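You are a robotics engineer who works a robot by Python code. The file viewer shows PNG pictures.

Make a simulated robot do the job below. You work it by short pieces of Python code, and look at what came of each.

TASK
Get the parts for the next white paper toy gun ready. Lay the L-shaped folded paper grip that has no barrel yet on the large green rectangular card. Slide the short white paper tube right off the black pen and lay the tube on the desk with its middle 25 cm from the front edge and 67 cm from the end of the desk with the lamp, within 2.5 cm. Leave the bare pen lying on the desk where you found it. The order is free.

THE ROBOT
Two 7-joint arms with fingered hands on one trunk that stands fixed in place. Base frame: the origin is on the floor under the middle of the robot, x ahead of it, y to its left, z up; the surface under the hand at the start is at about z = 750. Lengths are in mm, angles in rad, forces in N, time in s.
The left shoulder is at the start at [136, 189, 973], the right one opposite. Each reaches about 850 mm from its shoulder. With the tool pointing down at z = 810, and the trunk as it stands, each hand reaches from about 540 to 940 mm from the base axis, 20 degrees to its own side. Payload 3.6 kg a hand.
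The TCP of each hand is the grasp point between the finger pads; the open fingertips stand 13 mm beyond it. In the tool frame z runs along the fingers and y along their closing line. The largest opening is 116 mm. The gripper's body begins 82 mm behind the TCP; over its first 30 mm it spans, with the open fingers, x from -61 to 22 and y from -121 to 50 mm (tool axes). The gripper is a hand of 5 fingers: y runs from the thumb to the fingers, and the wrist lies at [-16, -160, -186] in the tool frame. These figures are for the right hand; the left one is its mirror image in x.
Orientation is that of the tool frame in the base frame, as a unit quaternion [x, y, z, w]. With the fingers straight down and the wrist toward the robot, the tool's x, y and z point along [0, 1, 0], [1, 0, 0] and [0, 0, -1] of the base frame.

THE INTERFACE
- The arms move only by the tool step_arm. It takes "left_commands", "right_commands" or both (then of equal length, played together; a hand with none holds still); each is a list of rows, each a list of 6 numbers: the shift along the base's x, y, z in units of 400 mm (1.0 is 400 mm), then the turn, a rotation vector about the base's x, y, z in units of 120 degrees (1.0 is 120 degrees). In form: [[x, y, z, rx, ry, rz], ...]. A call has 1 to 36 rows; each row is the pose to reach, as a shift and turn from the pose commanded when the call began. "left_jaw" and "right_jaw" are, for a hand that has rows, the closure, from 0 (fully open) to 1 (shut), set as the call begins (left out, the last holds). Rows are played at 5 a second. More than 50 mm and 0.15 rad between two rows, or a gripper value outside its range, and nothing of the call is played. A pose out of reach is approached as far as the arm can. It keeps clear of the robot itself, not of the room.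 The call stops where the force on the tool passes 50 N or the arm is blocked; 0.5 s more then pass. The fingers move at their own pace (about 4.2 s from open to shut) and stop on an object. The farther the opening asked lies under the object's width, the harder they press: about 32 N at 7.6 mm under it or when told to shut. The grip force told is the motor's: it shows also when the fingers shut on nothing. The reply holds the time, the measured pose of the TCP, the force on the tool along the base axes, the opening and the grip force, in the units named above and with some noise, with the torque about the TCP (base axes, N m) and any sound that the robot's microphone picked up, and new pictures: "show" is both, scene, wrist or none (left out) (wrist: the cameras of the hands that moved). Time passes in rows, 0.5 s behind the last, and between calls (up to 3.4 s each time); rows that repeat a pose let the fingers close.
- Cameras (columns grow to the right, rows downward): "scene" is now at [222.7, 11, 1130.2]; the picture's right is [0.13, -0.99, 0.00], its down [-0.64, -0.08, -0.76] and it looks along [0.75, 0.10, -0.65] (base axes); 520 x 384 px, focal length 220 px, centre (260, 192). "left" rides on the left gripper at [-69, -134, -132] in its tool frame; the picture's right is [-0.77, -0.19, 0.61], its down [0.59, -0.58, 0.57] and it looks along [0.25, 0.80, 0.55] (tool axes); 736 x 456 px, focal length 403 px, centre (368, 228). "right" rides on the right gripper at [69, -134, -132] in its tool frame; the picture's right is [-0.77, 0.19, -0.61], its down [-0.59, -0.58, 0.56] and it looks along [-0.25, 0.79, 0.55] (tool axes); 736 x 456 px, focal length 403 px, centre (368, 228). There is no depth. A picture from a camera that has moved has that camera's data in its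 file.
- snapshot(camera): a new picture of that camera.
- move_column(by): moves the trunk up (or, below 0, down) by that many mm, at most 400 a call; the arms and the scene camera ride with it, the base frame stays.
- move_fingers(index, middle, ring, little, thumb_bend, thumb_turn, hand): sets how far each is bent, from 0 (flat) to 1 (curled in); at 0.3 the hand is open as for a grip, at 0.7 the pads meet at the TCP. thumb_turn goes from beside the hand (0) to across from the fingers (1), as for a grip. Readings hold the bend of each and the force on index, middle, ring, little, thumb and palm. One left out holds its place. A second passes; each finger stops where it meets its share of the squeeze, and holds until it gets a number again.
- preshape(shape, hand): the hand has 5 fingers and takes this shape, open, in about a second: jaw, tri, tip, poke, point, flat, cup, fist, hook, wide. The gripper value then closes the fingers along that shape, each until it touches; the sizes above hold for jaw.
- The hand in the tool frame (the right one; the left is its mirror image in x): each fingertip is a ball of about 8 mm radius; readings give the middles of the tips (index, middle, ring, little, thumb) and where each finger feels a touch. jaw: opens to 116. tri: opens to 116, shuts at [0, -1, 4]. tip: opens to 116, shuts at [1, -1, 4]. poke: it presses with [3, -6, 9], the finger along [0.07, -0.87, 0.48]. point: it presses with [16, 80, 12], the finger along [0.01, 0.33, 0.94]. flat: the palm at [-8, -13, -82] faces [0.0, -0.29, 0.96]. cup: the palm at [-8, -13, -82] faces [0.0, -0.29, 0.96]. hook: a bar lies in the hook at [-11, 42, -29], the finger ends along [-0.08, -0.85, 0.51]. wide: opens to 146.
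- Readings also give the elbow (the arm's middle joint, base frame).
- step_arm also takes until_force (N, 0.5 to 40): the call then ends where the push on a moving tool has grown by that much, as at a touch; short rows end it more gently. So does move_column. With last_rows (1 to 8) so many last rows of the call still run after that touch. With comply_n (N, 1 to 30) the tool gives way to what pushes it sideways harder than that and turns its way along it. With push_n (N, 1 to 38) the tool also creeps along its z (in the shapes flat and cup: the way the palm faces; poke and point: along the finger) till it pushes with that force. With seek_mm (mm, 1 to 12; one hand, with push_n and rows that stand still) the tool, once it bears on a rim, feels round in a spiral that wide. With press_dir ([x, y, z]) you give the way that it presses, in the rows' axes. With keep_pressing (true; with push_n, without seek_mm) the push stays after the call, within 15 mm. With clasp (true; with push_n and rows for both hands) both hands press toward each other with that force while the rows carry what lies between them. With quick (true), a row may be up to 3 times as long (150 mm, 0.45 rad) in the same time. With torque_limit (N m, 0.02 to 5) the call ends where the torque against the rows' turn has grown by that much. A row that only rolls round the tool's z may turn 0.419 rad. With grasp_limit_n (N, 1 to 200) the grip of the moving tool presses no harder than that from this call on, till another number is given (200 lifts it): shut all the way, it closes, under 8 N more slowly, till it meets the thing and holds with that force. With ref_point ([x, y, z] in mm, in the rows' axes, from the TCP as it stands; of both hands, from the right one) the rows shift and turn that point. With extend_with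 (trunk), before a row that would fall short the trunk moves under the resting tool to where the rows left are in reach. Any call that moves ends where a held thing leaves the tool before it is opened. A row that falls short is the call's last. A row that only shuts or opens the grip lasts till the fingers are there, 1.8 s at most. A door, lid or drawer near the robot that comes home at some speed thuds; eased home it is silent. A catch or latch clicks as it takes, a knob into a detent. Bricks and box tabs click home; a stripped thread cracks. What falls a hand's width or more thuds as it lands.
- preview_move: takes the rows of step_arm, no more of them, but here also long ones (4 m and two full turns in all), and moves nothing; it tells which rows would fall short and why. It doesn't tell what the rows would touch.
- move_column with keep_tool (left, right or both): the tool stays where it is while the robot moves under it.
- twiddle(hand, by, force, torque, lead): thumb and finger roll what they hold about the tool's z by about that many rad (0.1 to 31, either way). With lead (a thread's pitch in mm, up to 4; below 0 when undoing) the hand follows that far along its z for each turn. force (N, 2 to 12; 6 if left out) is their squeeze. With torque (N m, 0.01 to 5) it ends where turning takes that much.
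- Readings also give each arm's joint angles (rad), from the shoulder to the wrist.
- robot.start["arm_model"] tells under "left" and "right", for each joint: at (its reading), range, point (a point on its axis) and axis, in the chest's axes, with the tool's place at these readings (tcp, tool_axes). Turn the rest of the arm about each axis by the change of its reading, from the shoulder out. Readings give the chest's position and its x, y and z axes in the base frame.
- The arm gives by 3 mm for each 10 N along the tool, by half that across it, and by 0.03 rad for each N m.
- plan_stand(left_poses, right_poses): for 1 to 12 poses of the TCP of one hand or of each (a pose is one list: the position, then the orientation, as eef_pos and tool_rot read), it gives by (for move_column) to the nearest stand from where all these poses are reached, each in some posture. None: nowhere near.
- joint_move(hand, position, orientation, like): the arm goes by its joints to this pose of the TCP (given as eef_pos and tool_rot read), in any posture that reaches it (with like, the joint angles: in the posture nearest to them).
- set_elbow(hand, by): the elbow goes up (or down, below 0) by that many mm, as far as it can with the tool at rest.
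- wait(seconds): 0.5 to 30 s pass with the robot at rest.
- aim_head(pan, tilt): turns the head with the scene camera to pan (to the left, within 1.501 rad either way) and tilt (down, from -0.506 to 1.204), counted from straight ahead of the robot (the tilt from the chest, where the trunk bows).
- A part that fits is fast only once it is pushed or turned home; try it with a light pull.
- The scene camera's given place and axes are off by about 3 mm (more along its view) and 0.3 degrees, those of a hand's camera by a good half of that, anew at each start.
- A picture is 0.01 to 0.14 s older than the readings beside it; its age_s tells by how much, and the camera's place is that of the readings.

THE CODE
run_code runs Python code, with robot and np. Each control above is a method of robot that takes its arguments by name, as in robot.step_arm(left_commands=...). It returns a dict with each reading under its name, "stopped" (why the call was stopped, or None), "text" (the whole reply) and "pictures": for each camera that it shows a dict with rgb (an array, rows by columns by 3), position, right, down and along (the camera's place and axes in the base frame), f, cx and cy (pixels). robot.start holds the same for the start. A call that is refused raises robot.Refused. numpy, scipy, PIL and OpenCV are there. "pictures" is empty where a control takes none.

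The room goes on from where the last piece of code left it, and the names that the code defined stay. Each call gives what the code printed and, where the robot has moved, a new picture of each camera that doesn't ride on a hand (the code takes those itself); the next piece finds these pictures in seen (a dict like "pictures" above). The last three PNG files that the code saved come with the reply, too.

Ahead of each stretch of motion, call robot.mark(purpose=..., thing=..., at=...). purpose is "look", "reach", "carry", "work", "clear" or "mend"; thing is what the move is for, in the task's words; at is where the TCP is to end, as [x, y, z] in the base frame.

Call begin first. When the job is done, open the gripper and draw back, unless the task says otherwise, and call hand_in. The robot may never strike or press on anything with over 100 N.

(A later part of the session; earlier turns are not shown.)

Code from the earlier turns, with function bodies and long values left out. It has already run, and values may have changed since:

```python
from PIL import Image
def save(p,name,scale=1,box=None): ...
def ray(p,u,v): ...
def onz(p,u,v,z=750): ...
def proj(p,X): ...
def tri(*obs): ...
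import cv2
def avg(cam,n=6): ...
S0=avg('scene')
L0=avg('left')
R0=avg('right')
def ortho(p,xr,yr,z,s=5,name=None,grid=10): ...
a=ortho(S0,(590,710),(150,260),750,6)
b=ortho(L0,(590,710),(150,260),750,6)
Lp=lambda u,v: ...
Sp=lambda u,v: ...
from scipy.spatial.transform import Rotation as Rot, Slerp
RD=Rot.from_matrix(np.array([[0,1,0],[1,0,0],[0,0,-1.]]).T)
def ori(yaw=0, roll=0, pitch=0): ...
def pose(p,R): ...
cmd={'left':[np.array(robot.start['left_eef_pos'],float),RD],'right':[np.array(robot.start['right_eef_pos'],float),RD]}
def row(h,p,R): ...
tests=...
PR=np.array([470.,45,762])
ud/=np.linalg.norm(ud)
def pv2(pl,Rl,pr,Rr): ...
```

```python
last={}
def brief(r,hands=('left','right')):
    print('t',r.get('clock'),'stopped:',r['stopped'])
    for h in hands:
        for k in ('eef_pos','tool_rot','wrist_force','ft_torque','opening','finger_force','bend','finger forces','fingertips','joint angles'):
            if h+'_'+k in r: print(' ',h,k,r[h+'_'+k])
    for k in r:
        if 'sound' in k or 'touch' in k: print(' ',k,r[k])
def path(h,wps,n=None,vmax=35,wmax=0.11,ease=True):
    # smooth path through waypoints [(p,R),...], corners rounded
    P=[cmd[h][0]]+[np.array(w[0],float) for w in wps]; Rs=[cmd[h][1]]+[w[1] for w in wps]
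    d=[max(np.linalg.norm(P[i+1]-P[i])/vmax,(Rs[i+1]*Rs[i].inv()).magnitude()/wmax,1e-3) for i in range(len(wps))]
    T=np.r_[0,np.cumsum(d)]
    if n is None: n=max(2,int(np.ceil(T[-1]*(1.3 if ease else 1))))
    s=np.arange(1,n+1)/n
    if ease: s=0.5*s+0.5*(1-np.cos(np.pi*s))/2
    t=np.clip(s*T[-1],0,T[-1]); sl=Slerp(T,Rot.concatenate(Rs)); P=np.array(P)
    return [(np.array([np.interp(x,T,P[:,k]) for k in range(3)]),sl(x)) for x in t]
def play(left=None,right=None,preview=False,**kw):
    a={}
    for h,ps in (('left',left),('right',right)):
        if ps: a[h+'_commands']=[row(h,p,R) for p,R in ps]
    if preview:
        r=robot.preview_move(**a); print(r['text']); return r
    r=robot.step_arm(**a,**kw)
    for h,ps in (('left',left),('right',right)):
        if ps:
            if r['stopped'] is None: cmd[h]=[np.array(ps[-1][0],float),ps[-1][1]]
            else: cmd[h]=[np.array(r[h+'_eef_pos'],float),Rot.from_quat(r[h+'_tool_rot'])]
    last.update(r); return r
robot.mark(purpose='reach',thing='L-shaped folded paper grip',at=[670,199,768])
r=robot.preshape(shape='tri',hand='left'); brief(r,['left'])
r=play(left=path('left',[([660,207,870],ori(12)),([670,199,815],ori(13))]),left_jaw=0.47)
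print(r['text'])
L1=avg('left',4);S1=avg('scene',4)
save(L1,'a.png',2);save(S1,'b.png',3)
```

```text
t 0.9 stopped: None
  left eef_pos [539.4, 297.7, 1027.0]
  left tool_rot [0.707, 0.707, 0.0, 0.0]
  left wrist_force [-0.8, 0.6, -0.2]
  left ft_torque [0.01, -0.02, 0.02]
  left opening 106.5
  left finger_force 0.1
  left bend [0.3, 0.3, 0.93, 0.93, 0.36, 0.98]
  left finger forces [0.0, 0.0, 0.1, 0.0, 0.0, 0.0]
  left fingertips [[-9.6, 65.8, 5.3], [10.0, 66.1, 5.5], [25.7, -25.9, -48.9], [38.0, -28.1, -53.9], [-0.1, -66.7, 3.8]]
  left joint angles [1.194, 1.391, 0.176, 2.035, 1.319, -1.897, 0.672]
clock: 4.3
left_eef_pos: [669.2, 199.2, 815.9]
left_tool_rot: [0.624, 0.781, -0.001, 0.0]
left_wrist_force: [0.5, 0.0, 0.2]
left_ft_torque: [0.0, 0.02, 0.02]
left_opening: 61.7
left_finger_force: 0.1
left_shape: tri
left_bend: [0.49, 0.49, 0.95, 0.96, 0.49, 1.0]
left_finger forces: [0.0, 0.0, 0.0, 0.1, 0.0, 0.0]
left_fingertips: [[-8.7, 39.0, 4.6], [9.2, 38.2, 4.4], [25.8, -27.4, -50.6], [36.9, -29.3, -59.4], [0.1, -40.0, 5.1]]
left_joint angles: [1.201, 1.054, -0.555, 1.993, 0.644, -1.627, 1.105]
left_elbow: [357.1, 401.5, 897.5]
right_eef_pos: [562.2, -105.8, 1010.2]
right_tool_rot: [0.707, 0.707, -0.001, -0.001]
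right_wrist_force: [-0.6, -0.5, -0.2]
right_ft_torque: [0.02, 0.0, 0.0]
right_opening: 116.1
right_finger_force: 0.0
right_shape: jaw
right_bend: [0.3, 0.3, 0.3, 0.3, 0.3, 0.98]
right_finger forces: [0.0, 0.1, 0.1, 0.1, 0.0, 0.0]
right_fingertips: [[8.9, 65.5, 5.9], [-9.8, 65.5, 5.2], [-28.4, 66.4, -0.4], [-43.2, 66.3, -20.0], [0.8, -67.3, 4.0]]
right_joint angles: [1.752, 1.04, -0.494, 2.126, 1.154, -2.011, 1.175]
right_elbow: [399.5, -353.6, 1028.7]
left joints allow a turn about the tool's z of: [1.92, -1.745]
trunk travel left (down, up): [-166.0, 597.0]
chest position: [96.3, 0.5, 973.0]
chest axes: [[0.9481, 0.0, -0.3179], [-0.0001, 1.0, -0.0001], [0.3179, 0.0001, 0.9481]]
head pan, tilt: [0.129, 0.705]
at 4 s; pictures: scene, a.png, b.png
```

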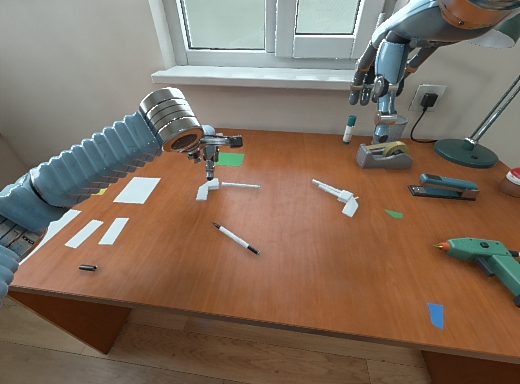

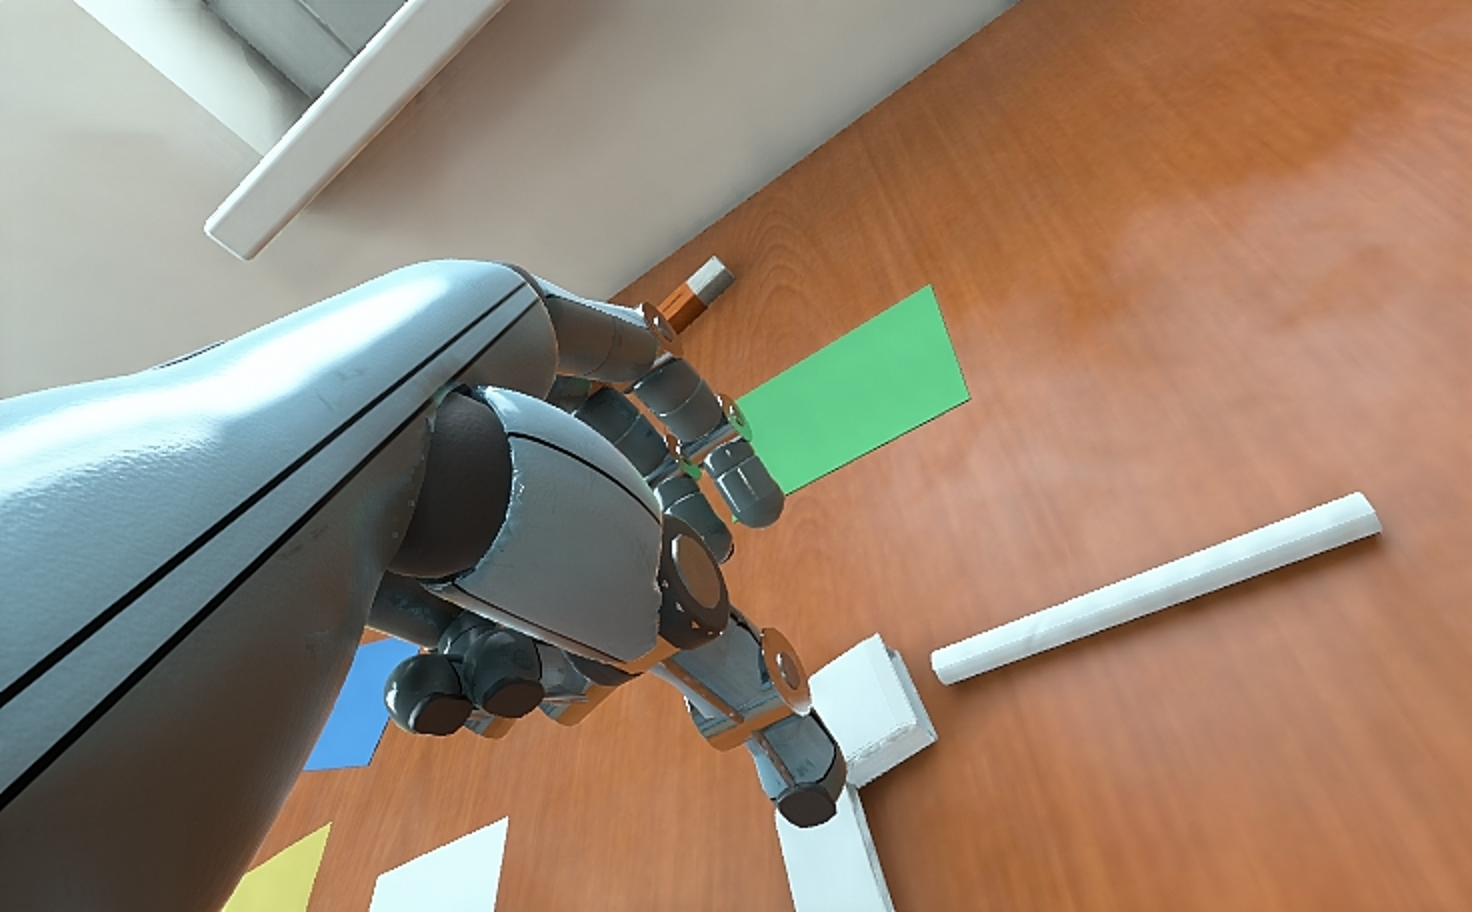

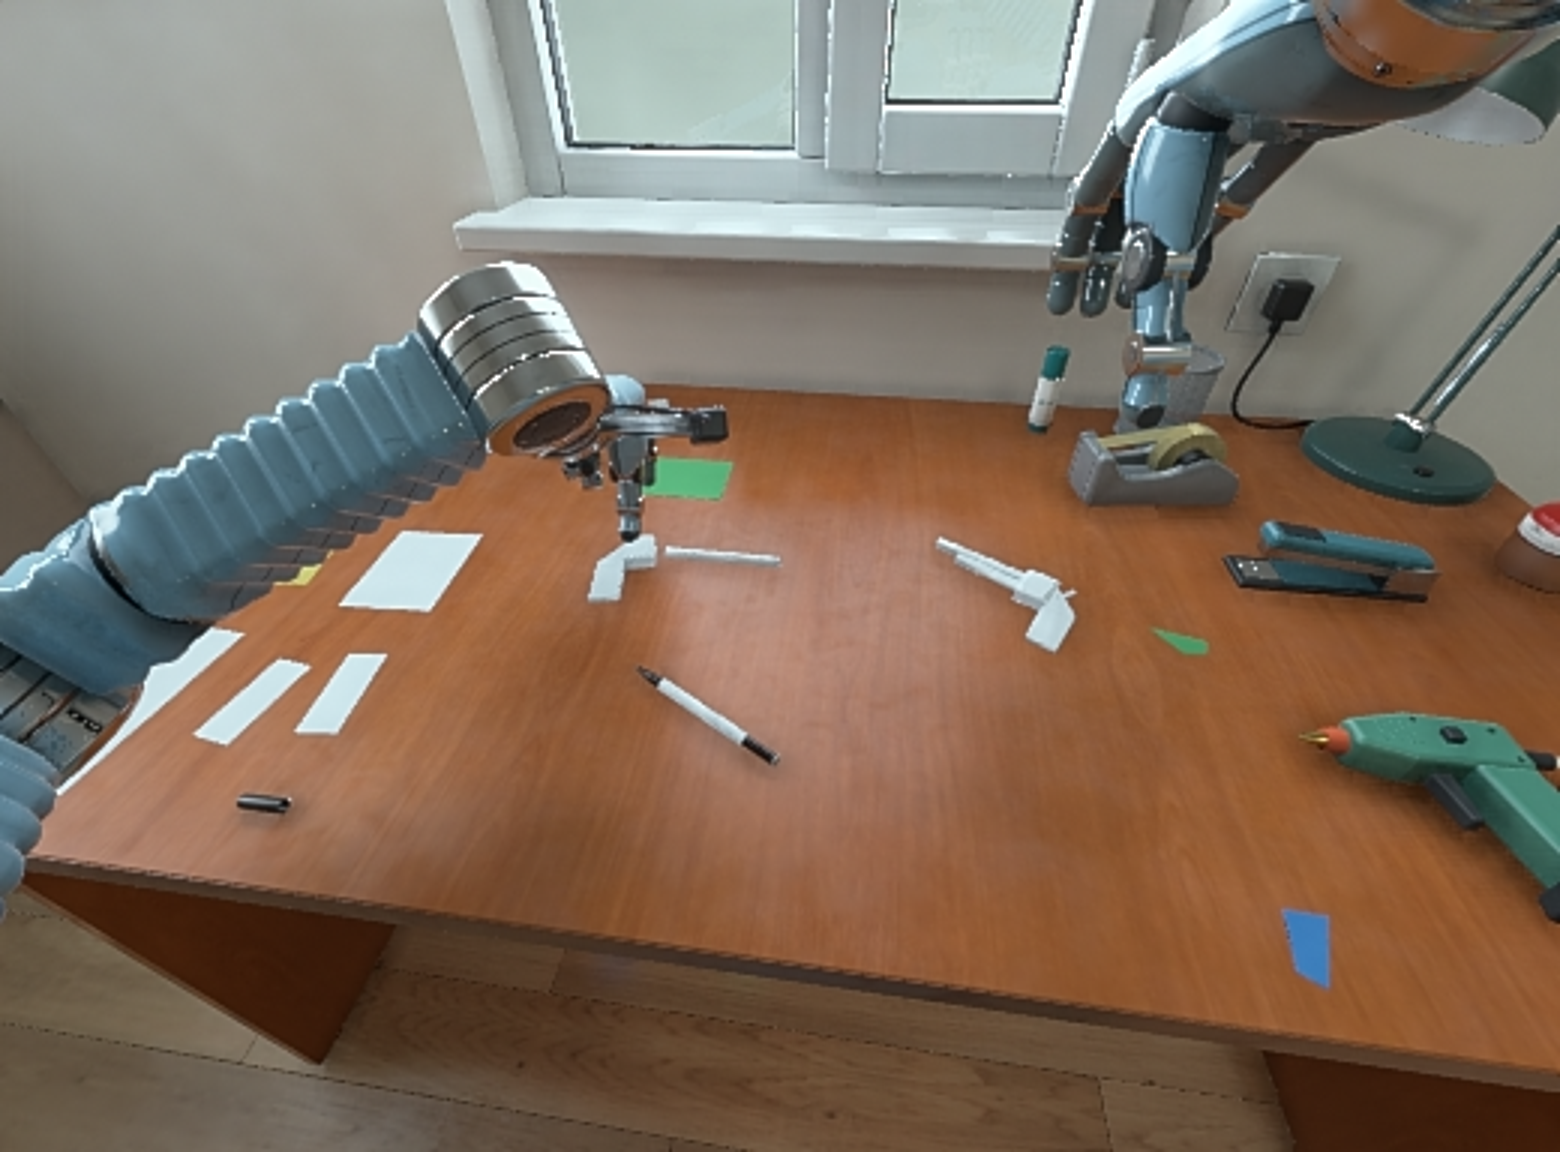

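```python
from scipy.optimize import least_squares
def corner(p,u,v,w=4):
    g=np.asarray(p['rgb'],np.float32); g=(g[...,1]-0.6*g[...,0]).astype(np.float32)
    c=np.array([[[u-.5,v-.5]]],np.float32); cv2.cornerSubPix(g,c,(w,w),(-1,-1),(3,40,.01)); c=c[0,0]+.5
    return (float(c[0]),float(c[1])) if np.hypot(c[0]-u,c[1]-v)<1.5 else (u,v)
for p,c in ((S0,'scene'),(S1,'scene'),(L0,'left'),(L1,'left'),(R0,'right')): p['cam']=c
o=lambda p,u,v,s:(p,u/s,v/s)
OBS={
'gFR':(1,[o(S0,733,462,3),o(L0,804,263,1.5),o(R0,188,184,1.5),o(L1,931,284,2)]),
'gNR':(1,[o(S0,723,500,3),o(L0,849,307,1.5),o(R0,122,221,1.5),o(L1,971,399,2)]),
'gFL':(1,[o(S0,641,456,3),o(L0,708,332,1.5),o(R0,66,97,1.5)]),
'gNL':(1,[o(S0,622,491,3),o(L0,742,380,1.5)]),
'wFR':(1,[o(S0,482,534,3),o(L0,673,531,1.5),o(L1,509,816,2)]),
'wFL':(1,[o(S0,401,531,3),o(L1,377,876,2)]),
'wNR':(1,[o(S0,430,611,3),o(L0,735,660,1.5)]),
'yFR':(1,[o(S0,371,506,3),o(L1,332,821,2)]),
'bFR':(0,[Lp(209,370),Sp(330,130),o(L1,878,632,2)]),
'bNR':(0,[Lp(329,448),o(L1,918,723,2)]),
'bNRb':(0,[Lp(345,476),o(L1,938,738,2)]),
'ptip':(0,[Lp(944,941),Sp(265,573)]),
}
def corr(p,x):
    M=np.array([p['right'],p['down'],p['along']]).T
    q=dict(p); q['position']=p['position']+M@x[:3]; M2=M@Rot.from_rotvec(np.radians(x[3:])).as_matrix()
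    q['right'],q['down'],q['along']=M2.T; return q
KNOWN=[]
def ba(zprior=(750,4)):
    global CAL,PTS,ZD
    names=list(OBS); X0=[tri(*OBS[n][1])[0] for n in names]
    def f(x):
        c=dict(scene=x[0:6],left=x[6:12],right=x[12:18]); zd=x[18]; P=x[19:].reshape(-1,3)
        e=[c['scene']/[2.5,2.5,4,.25,.25,.25],c['left']/[1.5,1.5,2.5,.15,.15,.15],c['right']/[1.5,1.5,2.5,.15,.15,.15],[(zd-zprior[0])/zprior[1]]]
        for n,X in zip(names,P):
            if OBS[n][0]: e.append([(X[2]-zd-0.3)/0.3])
            for p,u,v in OBS[n][1]: e.append((proj(corr(p,c[p['cam']]),X)-[u,v])/(0.5 if p['cam']=='scene' else 0.7))
        for X,(p,u,v),sg in KNOWN: e.append((proj(corr(p,c[p['cam']]),X)-[u,v])/sg)
        return np.concatenate(e)
    s=least_squares(f,np.r_[np.zeros(18),750,np.ravel(X0)],loss='soft_l1')
    x=s.x; CAL=dict(scene=x[0:6],left=x[6:12],right=x[12:18]); ZD=x[18]; PTS=dict(zip(names,x[19:].reshape(-1,3)))
    print('cost',s.cost,'zd',ZD); 
    for k in CAL: print(k,np.round(CAL[k],2).tolist())
    for n in names: print(n,PTS[n],[np.round(proj(C(p),PTS[n])-[u,v],1).tolist() for p,u,v in OBS[n][1]])
def C(p): return corr(p,CAL[p['cam']])
ba()
def tips(r,h): return np.array(r[h+'_eef_pos'])+Rot.from_quat(r[h+'_tool_rot']).apply(np.array(r[h+'_fingertips']))
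def view(p,box,s,name,balls=(),pts=()):
    im=np.array(Image.fromarray(np.asarray(p['rgb']).astype(np.uint8)).crop(box).resize((int((box[2]-box[0])*s),int((box[3]-box[1])*s)),Image.BICUBIC))
    for X in balls:
        uv=(proj(p,X)-box[:2])*s; rad=8*p['f']/((X-p['position'])@p['along'])*s
        cv2.circle(im,tuple(int(a) for a in uv),int(abs(rad)),(255,0,0),1)
    for X in pts:
        uv=(proj(p,X)-box[:2])*s; cv2.drawMarker(im,tuple(int(a) for a in uv),(0,0,255),0,10,1)
    Image.fromarray(im).save(name)
view(C(L1),(300,200,540,456),4,'a.png',tips(r,'left')[[0,1,4]])
ortho(C(L1),(600,710),(150,260),PTS['bFR'][2],8,'b.png');ortho(C(L0),(590,710),(150,260),PTS['bFR'][2],8,'c.png')
```

```text
cost 6.279895018624278 zd 750.4612683516663
scene [-1.26, 0.71, -4.64, -0.11, -0.22, 0.07]
left [-0.36, -0.62, 1.94, 0.01, -0.08, -0.06]
right [-0.11, 0.67, -0.15, -0.06, -0.0, -0.02]
gFR [847.4 148.1 750.8] [[0.2, -0.0], [-0.4, 0.8], [0.2, 0.1], [0.2, 0.0]]
gNR [773.6 148.2 750.7] [[-0.9, -0.3], [0.5, 0.1], [-0.3, 0.1], [-0.1, -0.5]]
gFL [847.2 253.5 750.8] [[0.2, -0.0], [-0.1, 0.3], [0.0, -0.1]]
gNL [773.7 252.7 750.8] [[0.0, 0.3], [-0.1, -0.1]]
wFR [684.5 363.2 750.8] [[-0.0, 0.3], [-0.1, -0.4], [-0.0, 0.1]]
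wFL [680.6 444.4 750.8] [[-0.1, -0.1], [0.1, 0.0]]
wNR [579.  357.8 750.7] [[-0.4, -0.1], [0.2, -0.1]]
yFR [717.1 498.8 750.8] [[0.0, -0.2], [0.0, 0.1]]
bFR [688.5 191.7 764. ] [[0.0, -0.1], [0.3, 0.3], [-0.2, -0.0]]
bNR [658.1 184.7 763.9] [[-0.0, -0.0], [0.0, 0.0]]
bNRb [658.4 184.8 752.5] [[-0.2, -0.3], [0.1, 0.2]]
ptip [538.3 166.8 753.5] [[-0.0, 0.0], [0.1, -0.0]]
at 4 s; pictures: a.png, b.png, c.png
```

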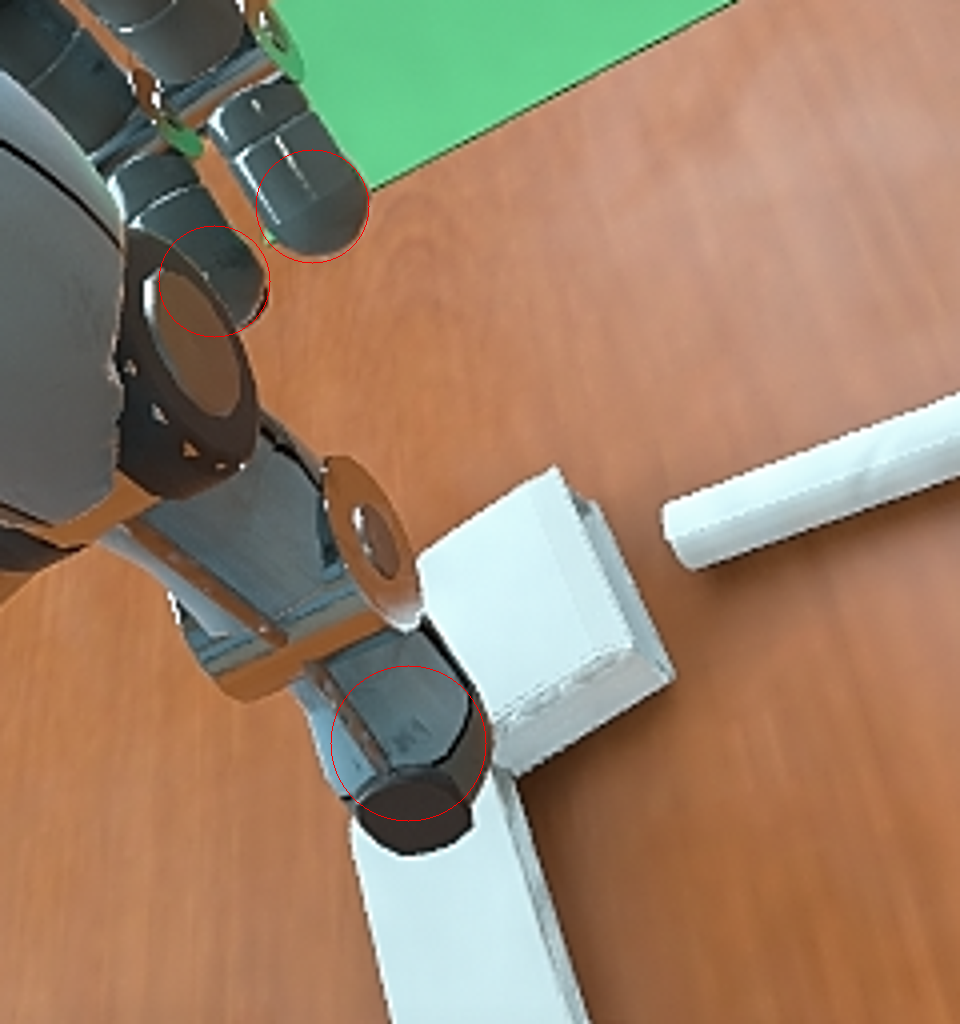

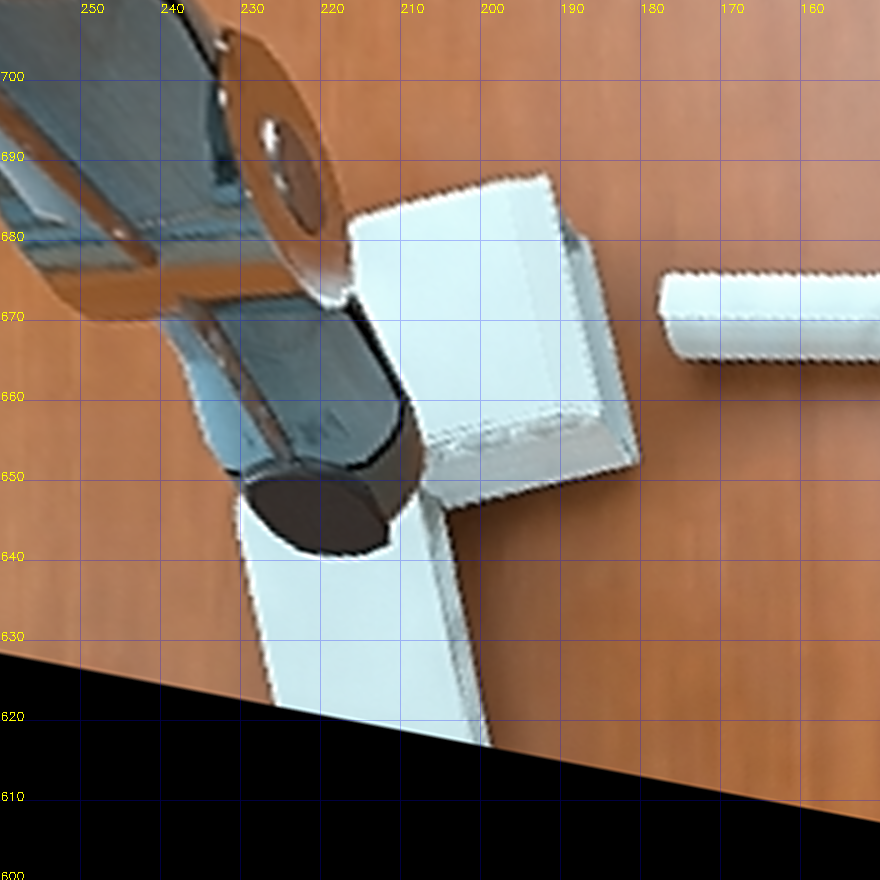

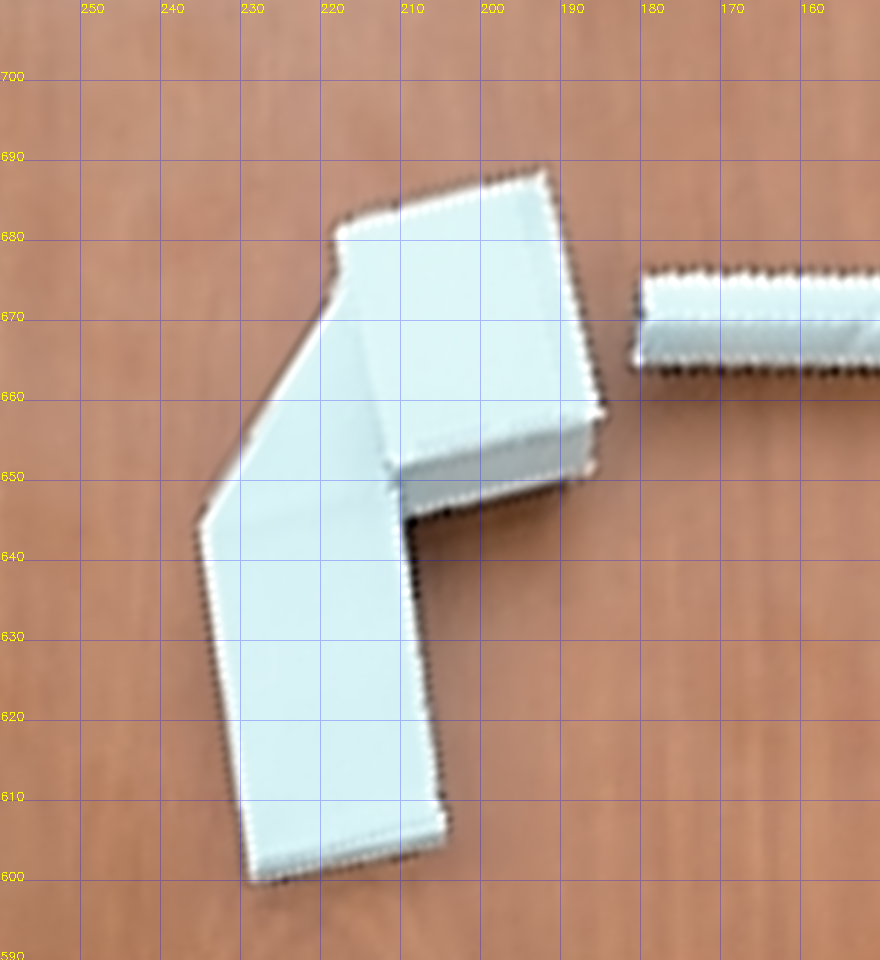

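```python
robot.mark(purpose='reach',thing='L-shaped folded paper grip',at=[670,201,763.5])
r=play(left=path('left',[([670.3,201,773],ori(14))],n=4),left_jaw=0.55)
brief(r,['left'])
r=play(left=path('left',[([670.3,201,763.2],ori(14))],n=4),until_force=2.5)
print(r['text'])
L2=avg('left',3);L2['cam']='left'
view(C(L2),(280,160,520,420),4,'a.png',tips(r,'left')[[0,1,4]],[PTS['bFR'],PTS['bNR'],PTS['bNRb']])
```

```text
t 5.4 stopped: None
  left eef_pos [670.1, 201.8, 773.3]
  left tool_rot [0.617, 0.787, -0.001, -0.002]
  left wrist_force [0.2, 0.0, -0.8]
  left ft_torque [0.02, -0.01, -0.02]
  left opening 52.2
  left finger_force 0.1
  left bend [0.52, 0.52, 0.95, 0.96, 0.52, 1.0]
  left finger forces [0.1, 0.0, 0.1, 0.0, 0.0, 0.0]
  left fingertips [[-9.2, 33.9, 5.5], [9.6, 33.4, 5.1], [25.2, -27.5, -50.8], [36.9, -29.3, -59.4], [-0.5, -35.5, 5.0]]
  left joint angles [1.124, 1.03, -0.588, 1.986, 0.56, -1.573, 1.14]
clock: 6.5
left_eef_pos: [670.2, 201.2, 764.6]
left_tool_rot: [0.617, 0.787, -0.001, -0.002]
left_wrist_force: [0.5, 0.2, 0.5]
left_ft_torque: [-0.01, -0.02, -0.01]
left_opening: 52.2
left_finger_force: 0.0
left_shape: tri
left_bend: [0.52, 0.52, 0.95, 0.96, 0.52, 1.0]
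left_finger forces: [0.0, 0.0, 0.0, 0.1, 0.1, 0.0]
left_fingertips: [[-9.2, 33.9, 5.5], [9.6, 33.4, 5.1], [25.2, -27.5, -50.8], [36.9, -29.3, -59.4], [-0.5, -35.5, 5.0]]
left_joint angles: [1.105, 1.025, -0.597, 1.986, 0.539, -1.557, 1.147]
left_elbow: [345.1, 401.6, 873.3]
right_eef_pos: [562.2, -105.8, 1010.1]
right_tool_rot: [0.707, 0.707, -0.001, -0.001]
right_wrist_force: [0.3, -0.4, 0.4]
right_ft_torque: [-0.02, -0.02, 0.02]
right_opening: 116.1
right_finger_force: 0.1
right_shape: jaw
right_bend: [0.3, 0.3, 0.3, 0.3, 0.3, 0.98]
right_finger forces: [0.0, 0.0, 0.0, 0.0, 0.1, 0.1]
right_fingertips: [[8.9, 65.5, 5.9], [-9.8, 65.5, 5.2], [-28.4, 66.4, -0.4], [-43.2, 66.3, -20.0], [0.8, -67.3, 4.0]]
right_joint angles: [1.752, 1.04, -0.494, 2.126, 1.154, -2.011, 1.175]
right_elbow: [399.5, -353.6, 1028.7]
left joints allow a turn about the tool's z of: [1.92, -1.745]
trunk travel left (down, up): [-166.0, 597.0]
chest position: [96.3, 0.5, 973.0]
chest axes: [[0.9481, 0.0, -0.3179], [0.0, 1.0, -0.0001], [0.3179, 0.0001, 0.9481]]
head pan, tilt: [0.129, 0.705]
at 7 s; pictures: scene, a.png
```

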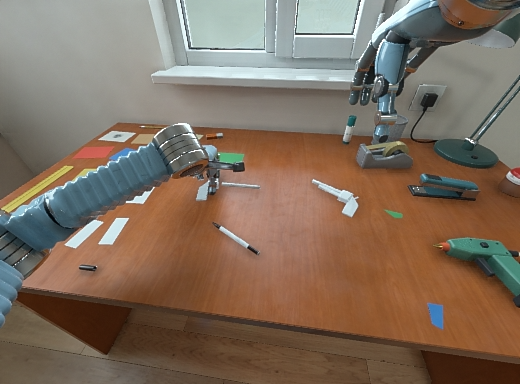

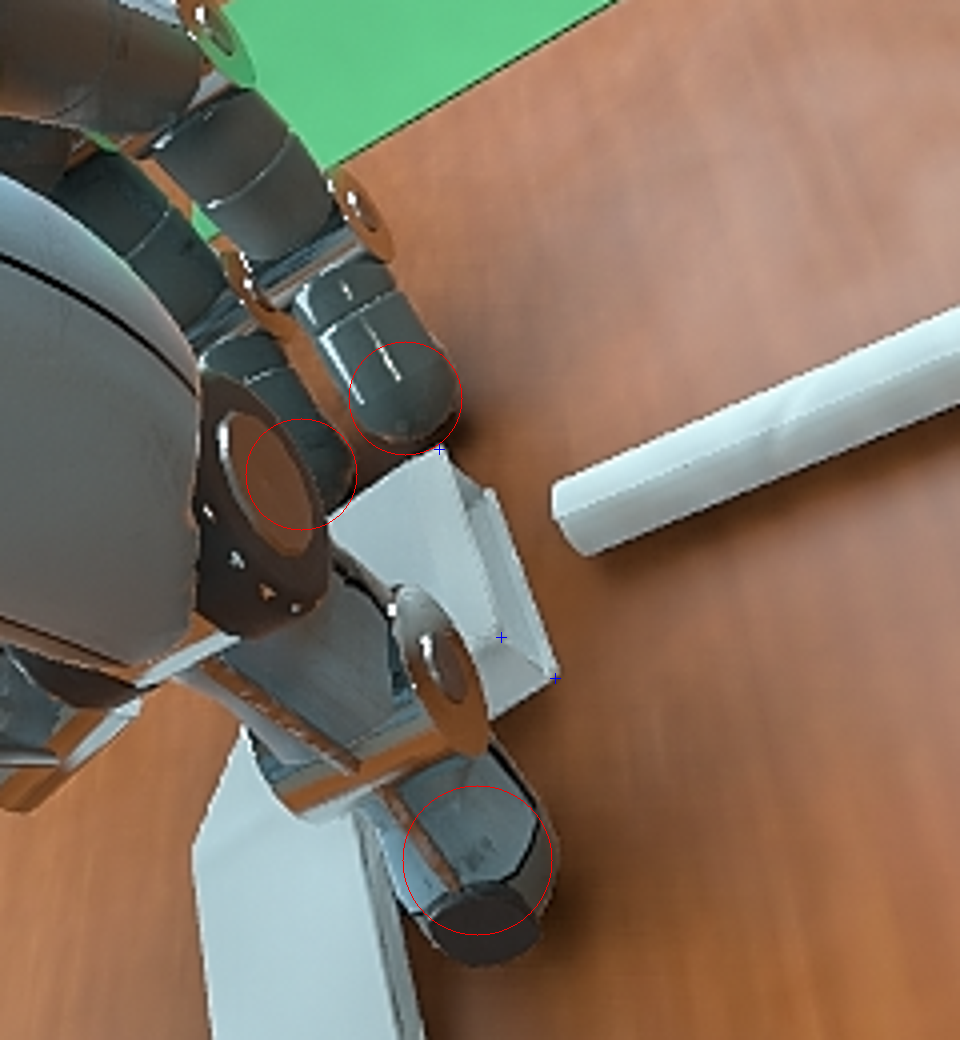

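```python
def hold(h,n): return [tuple(cmd[h])]*n
r=play(left=hold('left',1),left_jaw=1.0,grasp_limit_n=5)
print(r['text'])
L3=avg('left',2);L3['cam']='left'
view(C(L3),(280,160,520,420),4,'a.png',tips(r,'left')[[0,1,4]],[PTS['bFR'],PTS['bNR'],PTS['bNRb']])
hull=np.array([[688.5,191.7],[681.5,218.5],[647,235],[603,229],[609,204],[658,184.7]])-[670.2,201.2]
for a in (-55,-60,-65,-70,-75):
    H=Rot.from_euler('z',a,degrees=True).apply(np.c_[hull,np.zeros(6)])[:,:2]
    t=np.array([810.5,200.6])-(H.max(0)+H.min(0))/2
    print(a,np.ptp(H,axis=0),t)
    play(left=[(np.r_[t,785],ori(14+a)),(np.r_[t,764],ori(14+a))],preview=True)
```

```text
clock: 8.2
left_eef_pos: [670.5, 201.4, 764.3]
left_tool_rot: [0.617, 0.787, -0.001, -0.002]
left_wrist_force: [0.5, -0.3, 0.8]
left_mean force: [0.01, 0.01, -0.06]
left_ft_torque: [-0.02, 0.03, 0.02]
left_opening: 27.0
left_finger_force: 5.0
left_shape: tri
left_bend: [0.61, 0.61, 0.98, 0.99, 0.6, 1.0]
left_finger forces: [2.9, 3.2, 0.0, 0.0, 6.3, 0.0]
left_fingertips: [[-10.4, 20.4, 3.8], [9.1, 19.5, 3.8], [26.9, -26.4, -57.7], [36.8, -28.3, -66.1], [0.5, -22.8, 4.1]]
left_touch: [[-9.5, 14.7, 3.8], [9.5, 13.9, 3.8], -, -, [-1.1, -16.0, 2.1]]
left_joint angles: [1.105, 1.023, -0.597, 1.984, 0.539, -1.557, 1.147]
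left_elbow: [345.1, 401.6, 873.3]
right_eef_pos: [562.2, -105.8, 1010.1]
right_tool_rot: [0.707, 0.707, -0.001, -0.001]
right_wrist_force: [1.0, -0.2, -0.5]
right_mean force: [0.04, -0.13, -0.01]
right_ft_torque: [0.03, 0.02, 0.0]
right_opening: 116.1
right_finger_force: 0.1
right_shape: jaw
right_bend: [0.3, 0.3, 0.3, 0.3, 0.3, 0.98]
right_finger forces: [0.0, 0.1, 0.0, 0.0, 0.0, 0.0]
right_fingertips: [[8.9, 65.5, 5.9], [-9.8, 65.5, 5.2], [-28.4, 66.4, -0.4], [-43.2, 66.3, -20.0], [0.8, -67.3, 4.0]]
right_joint angles: [1.752, 1.04, -0.494, 2.126, 1.154, -2.011, 1.175]
right_elbow: [399.5, -353.6, 1028.7]
left joints allow a turn about the tool's z of: [1.92, -1.745]
trunk travel left (down, up): [-166.0, 597.0]
chest position: [96.3, 0.4, 973.0]
chest axes: [[0.9481, 0.0, -0.3179], [0.0, 1.0, 0.0], [0.3179, 0.0, 0.9481]]
head pan, tilt: [0.129, 0.705]
-55 [53.5 91.4] [816.6 175.3]
every row is in reach
left fingertips at the last pose, as now bent (base frame): [[826.0, 154.0, 761.0], [838.0, 169.0, 761.0], [814.0, 212.0, 823.0], [820.0, 222.0, 831.0], [800.0, 190.0, 761.0]]
-60 [48.8 92.7] [814.3 174.9]
every row is in reach
left fingertips at the last pose, as now bent (base frame): [[822.0, 153.0, 761.0], [835.0, 167.0, 761.0], [815.0, 212.0, 823.0], [821.0, 221.0, 831.0], [799.0, 191.0, 761.0]]
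-65 [44.2 93.3] [811.7 174.6]
every row is in reach
left fingertips at the last pose, as now bent (base frame): [[817.0, 153.0, 761.0], [832.0, 165.0, 761.0], [816.0, 212.0, 823.0], [823.0, 220.0, 831.0], [798.0, 192.0, 761.0]]
-70 [43.5 93.1] [808.4 174.5]
left hand would fall short: row 1, 2 (row 1: the arm is stretched; short by 3.0 mm and 0.017 rad; the last pose is in reach with the trunk moved by -150.0 mm; with extend_with the robot looks for a place from which the rows are in reach)
left fingertips at the last pose, as now bent (base frame): [[812.0, 152.0, 761.0], [828.0, 163.0, 761.0], [816.0, 211.0, 823.0], [824.0, 219.0, 831.0], [796.0, 193.0, 761.0]]
-75 [45.7 92.2] [806.7 174.6]
left hand would fall short: row 1, 2 (row 1: the arm is stretched; short by 7.0 mm and 0.07 rad; the last pose is in reach with the trunk moved by -50.0 mm; with extend_with the robot looks for a place from which the rows are in reach)
left fingertips at the last pose, as now bent (base frame): [[808.0, 152.0, 761.0], [825.0, 161.0, 761.0], [817.0, 211.0, 823.0], [826.0, 218.0, 831.0], [796.0, 195.0, 761.0]]
at 8 s; pictures: scene, a.png
```

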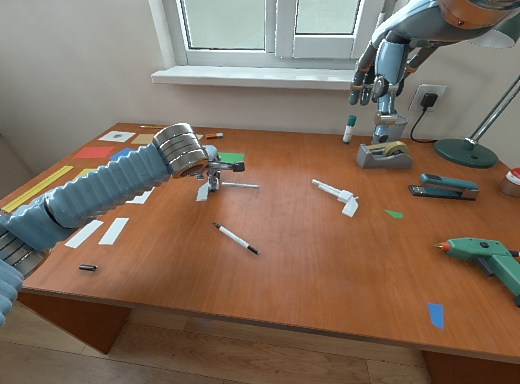

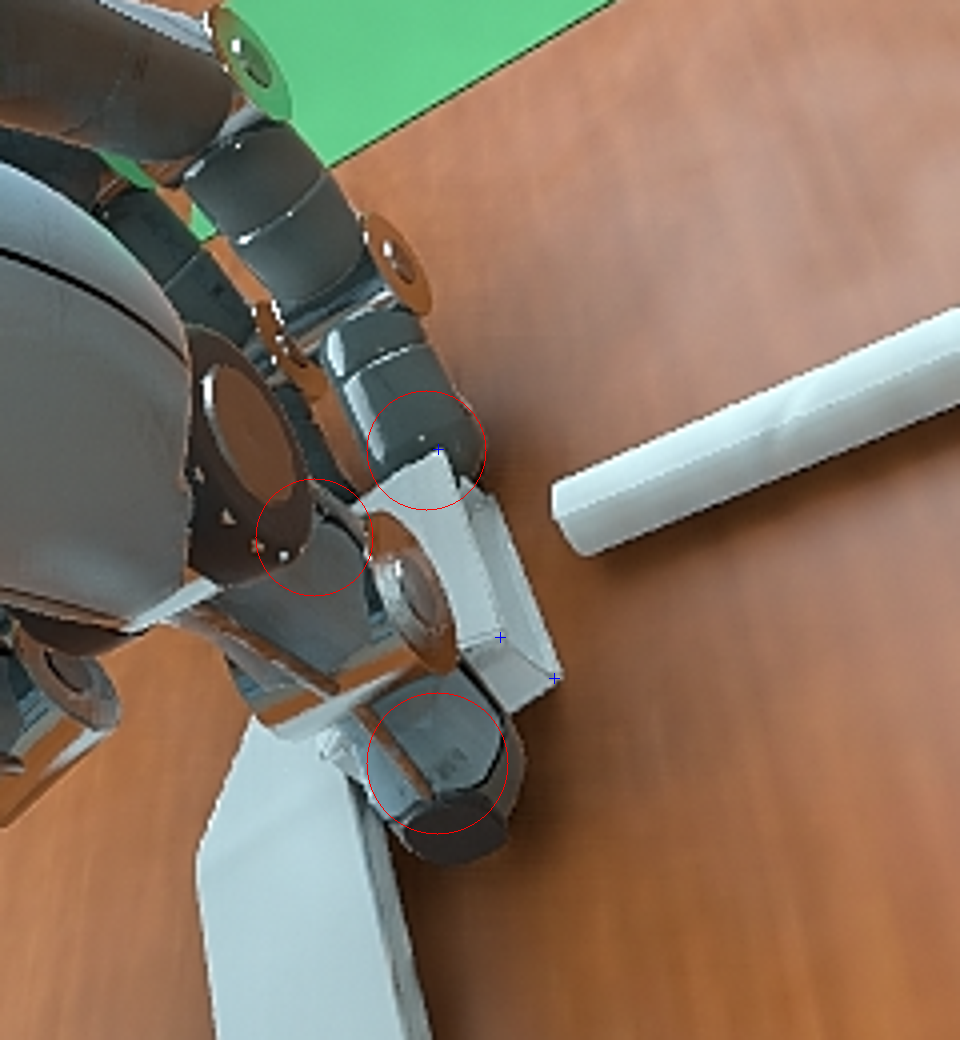

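```python
robot.mark(purpose='carry',thing='L-shaped folded paper grip',at=[816,175.5,764.5])
r=play(left=path('left',[([672,202,790],ori(14)),([740,192,805],ori(-12)),([806,177,792],ori(-38)),([816,175.5,774],ori(-41))]))
brief(r,['left'])
L4=avg('left',2);L4['cam']='left'
save(L4,'a.png',2)
```

```text
t 11.3 stopped: None
  left eef_pos [816.1, 175.7, 774.5]
  left tool_rot [0.911, 0.413, -0.003, 0.001]
  left wrist_force [-0.6, 0.4, 0.7]
  left ft_torque [-0.01, 0.05, 0.0]
  left opening 26.9
  left finger_force 5.2
  left bend [0.61, 0.61, 1.0, 1.0, 0.6, 1.0]
  left finger forces [3.1, 3.6, 0.0, 0.0, 6.7, 0.0]
  left fingertips [[-9.2, 21.2, 4.3], [9.1, 19.5, 3.8], [26.2, -26.7, -63.2], [38.3, -26.7, -70.6], [0.5, -22.8, 4.1]]
  left joint angles [1.471, 0.761, -0.51, 0.763, 1.442, -1.086, -0.649]
  left_touch [[-8.9, 15.4, 5.1], [9.1, 15.0, 3.8], None, None, [-1.1, -16.6, 2.2]]
at 11 s; pictures: scene, a.png
```

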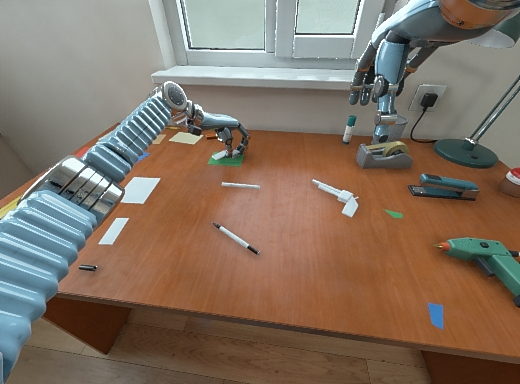

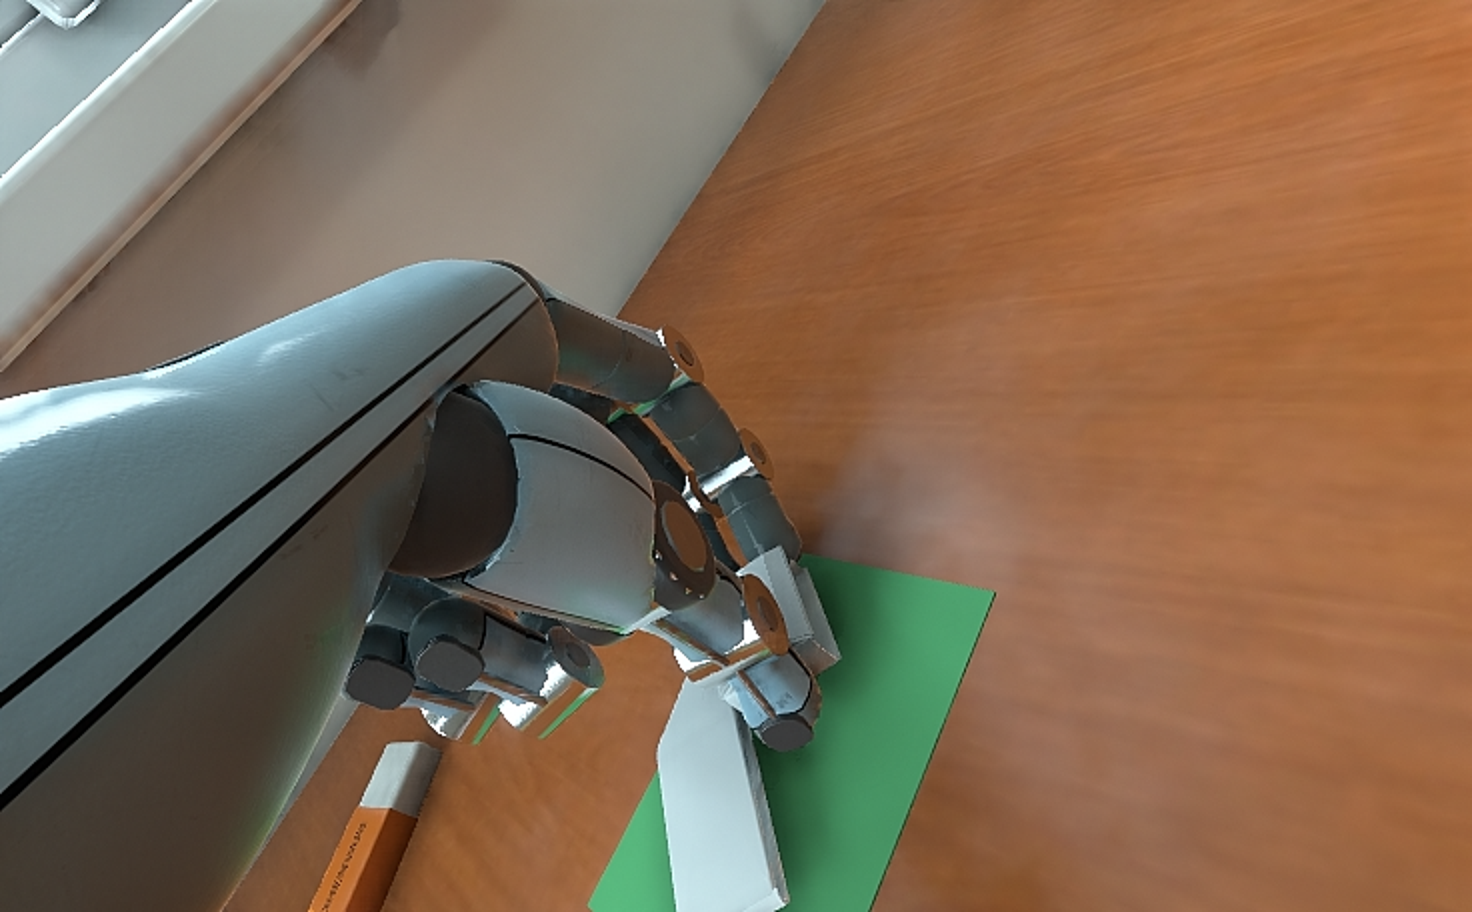

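```python
r=play(left=path('left',[([816,175.5,763.7],ori(-41))],n=4),until_force=2.5)
brief(r,['left'])
robot.mark(purpose='clear',thing='L-shaped folded paper grip',at=[800,178,810])
r=play(left=hold('left',1),left_jaw=0.6)
brief(r,['left'])
L5=avg('left',2);L5['cam']='left'
save(L5,'a.png',2)
im=ortho(C(S0),(450,570),(25,185),755.7,7,'b.png')
```

```text
t 12.4 stopped: None
  left eef_pos [816.0, 176.2, 765.4]
  left tool_rot [0.91, 0.415, -0.002, -0.001]
  left wrist_force [-0.4, 0.0, 0.3]
  left ft_torque [0.02, 0.01, -0.01]
  left opening 26.9
  left finger_force 4.7
  left bend [0.61, 0.61, 1.0, 1.0, 0.6, 1.0]
  left finger forces [3.1, 3.7, 0.1, 0.0, 6.6, 0.1]
  left fingertips [[-9.2, 21.2, 4.3], [9.1, 19.5, 3.8], [26.2, -26.7, -63.2], [38.3, -26.7, -70.6], [0.5, -22.8, 4.1]]
  left joint angles [1.454, 0.756, -0.508, 0.766, 1.438, -1.07, -0.656]
  left_touch [[-8.9, 15.3, 5.4], [8.7, 15.2, 3.8], None, None, [-2.0, -15.2, 2.1]]
t 13.7 stopped: None
  left eef_pos [816.4, 176.3, 765.0]
  left tool_rot [0.91, 0.415, -0.002, -0.001]
  left wrist_force [-0.3, -0.2, -0.1]
  left ft_torque [0.0, 0.01, 0.02]
  left opening 48.1
  left finger_force 0.0
  left bend [0.54, 0.54, 0.97, 0.98, 0.53, 1.0]
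  left finger forces [0.3, 0.1, 0.0, 0.1, 0.1, 0.0]
  left fingertips [[-8.7, 30.8, 4.1], [8.7, 30.5, 4.4], [25.6, -27.7, -55.1], [37.4, -29.9, -62.9], [-0.2, -32.4, 4.9]]
  left joint angles [1.456, 0.754, -0.508, 0.761, 1.438, -1.07, -0.66]
at 14 s; pictures: scene, a.png, b.png
```

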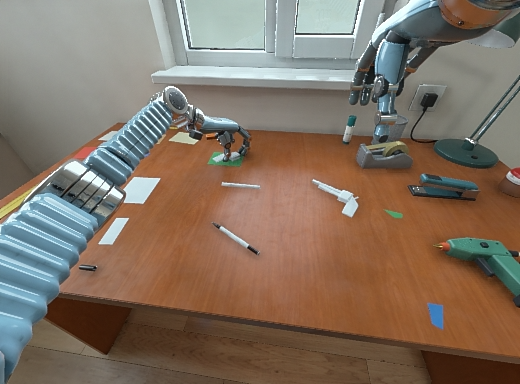

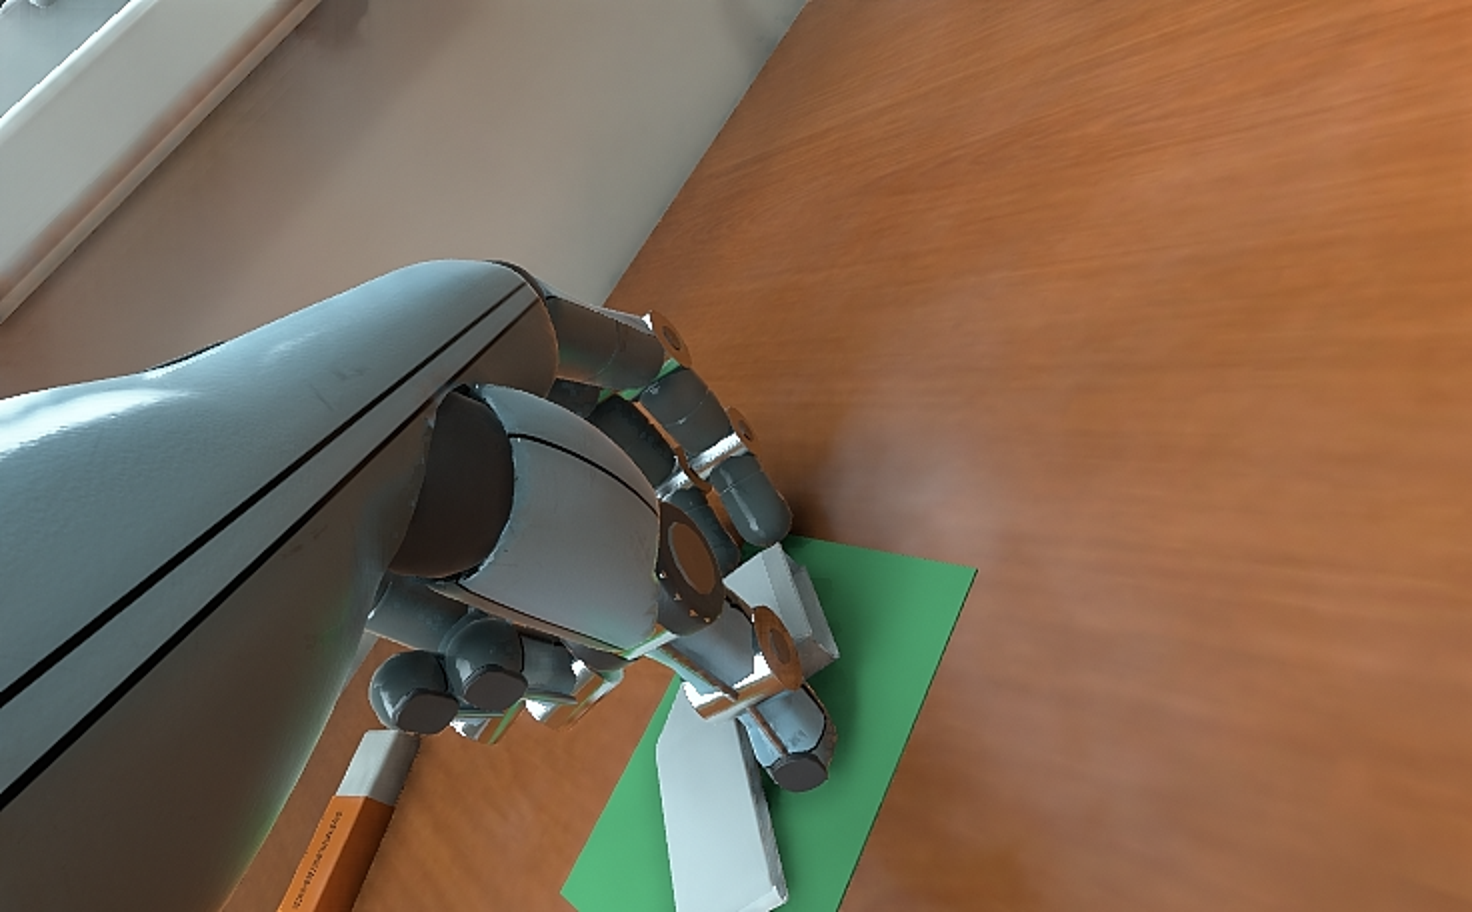

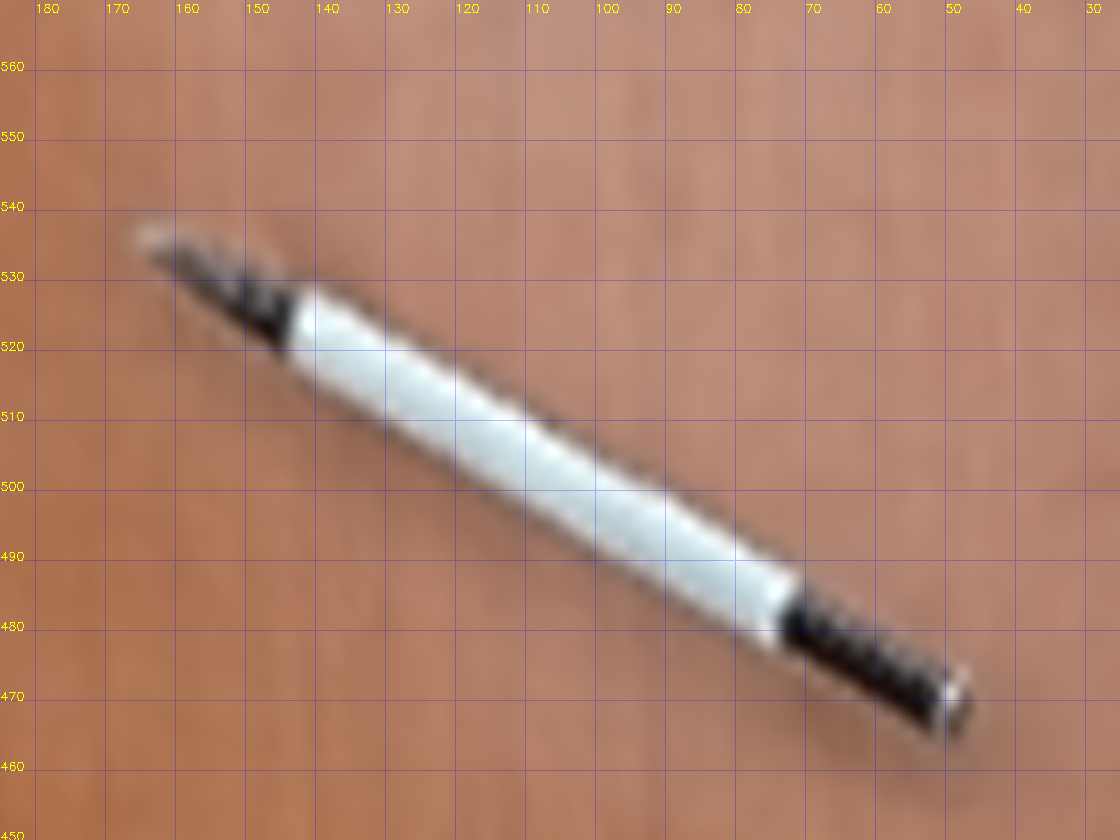

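```python
PR=np.array([468.5,48,0.]); ang=59.6; ud=np.array([np.cos(np.radians(ang)),np.sin(np.radians(ang)),0]); Z=np.array([0,0,1.])
RR=ori(ang,0,8); RL=ori(ang-90)
ftr=np.array([-0.4,37,5.])
def rt(s,z): return PR+ud*s+Z*z-RR.apply(ftr)
sv=list(cmd['left'])
pl0=path('left',[([815,176,790],ori(-41)),([800,178,810],ori(-40))],n=4)
cmd['left']=list(pl0[-1])
pl=path('left',[([650,160,840],ori(-35)),(PR+ud*80+Z*820+[15,0,0],RL),(PR+ud*78+Z*795,RL)],n=15)
cmd['left']=sv
pr=path('right',[(rt(0,850),ori(ang-8,0,7)),(rt(14,790),RR)],n=15)
play(left=pl0+pl+[(PR+ud*78+Z*763,RL),(PR+ud*140+Z*763,RL),(PR+ud*200+Z*763,RL)],right=hold('right',4)+pr+[(rt(14,761),RR)]*3,preview=True)
print(rt(14,790))
```

```text
every row is in reach
left fingertips at the last pose, as now bent (base frame): [[593.0, 197.0, 759.0], [602.0, 212.0, 760.0], [560.0, 256.0, 819.0], [563.0, 267.0, 827.0], [543.0, 237.0, 759.0]]
right fingertips at the last pose, as now bent (base frame): [[481.0, 90.0, 757.0], [497.0, 80.0, 757.0], [513.0, 72.0, 762.0], [528.0, 66.0, 782.0], [422.0, -28.0, 776.0]]
[457.1  29.3 800.1]
at 14 s; pictures: scene
```

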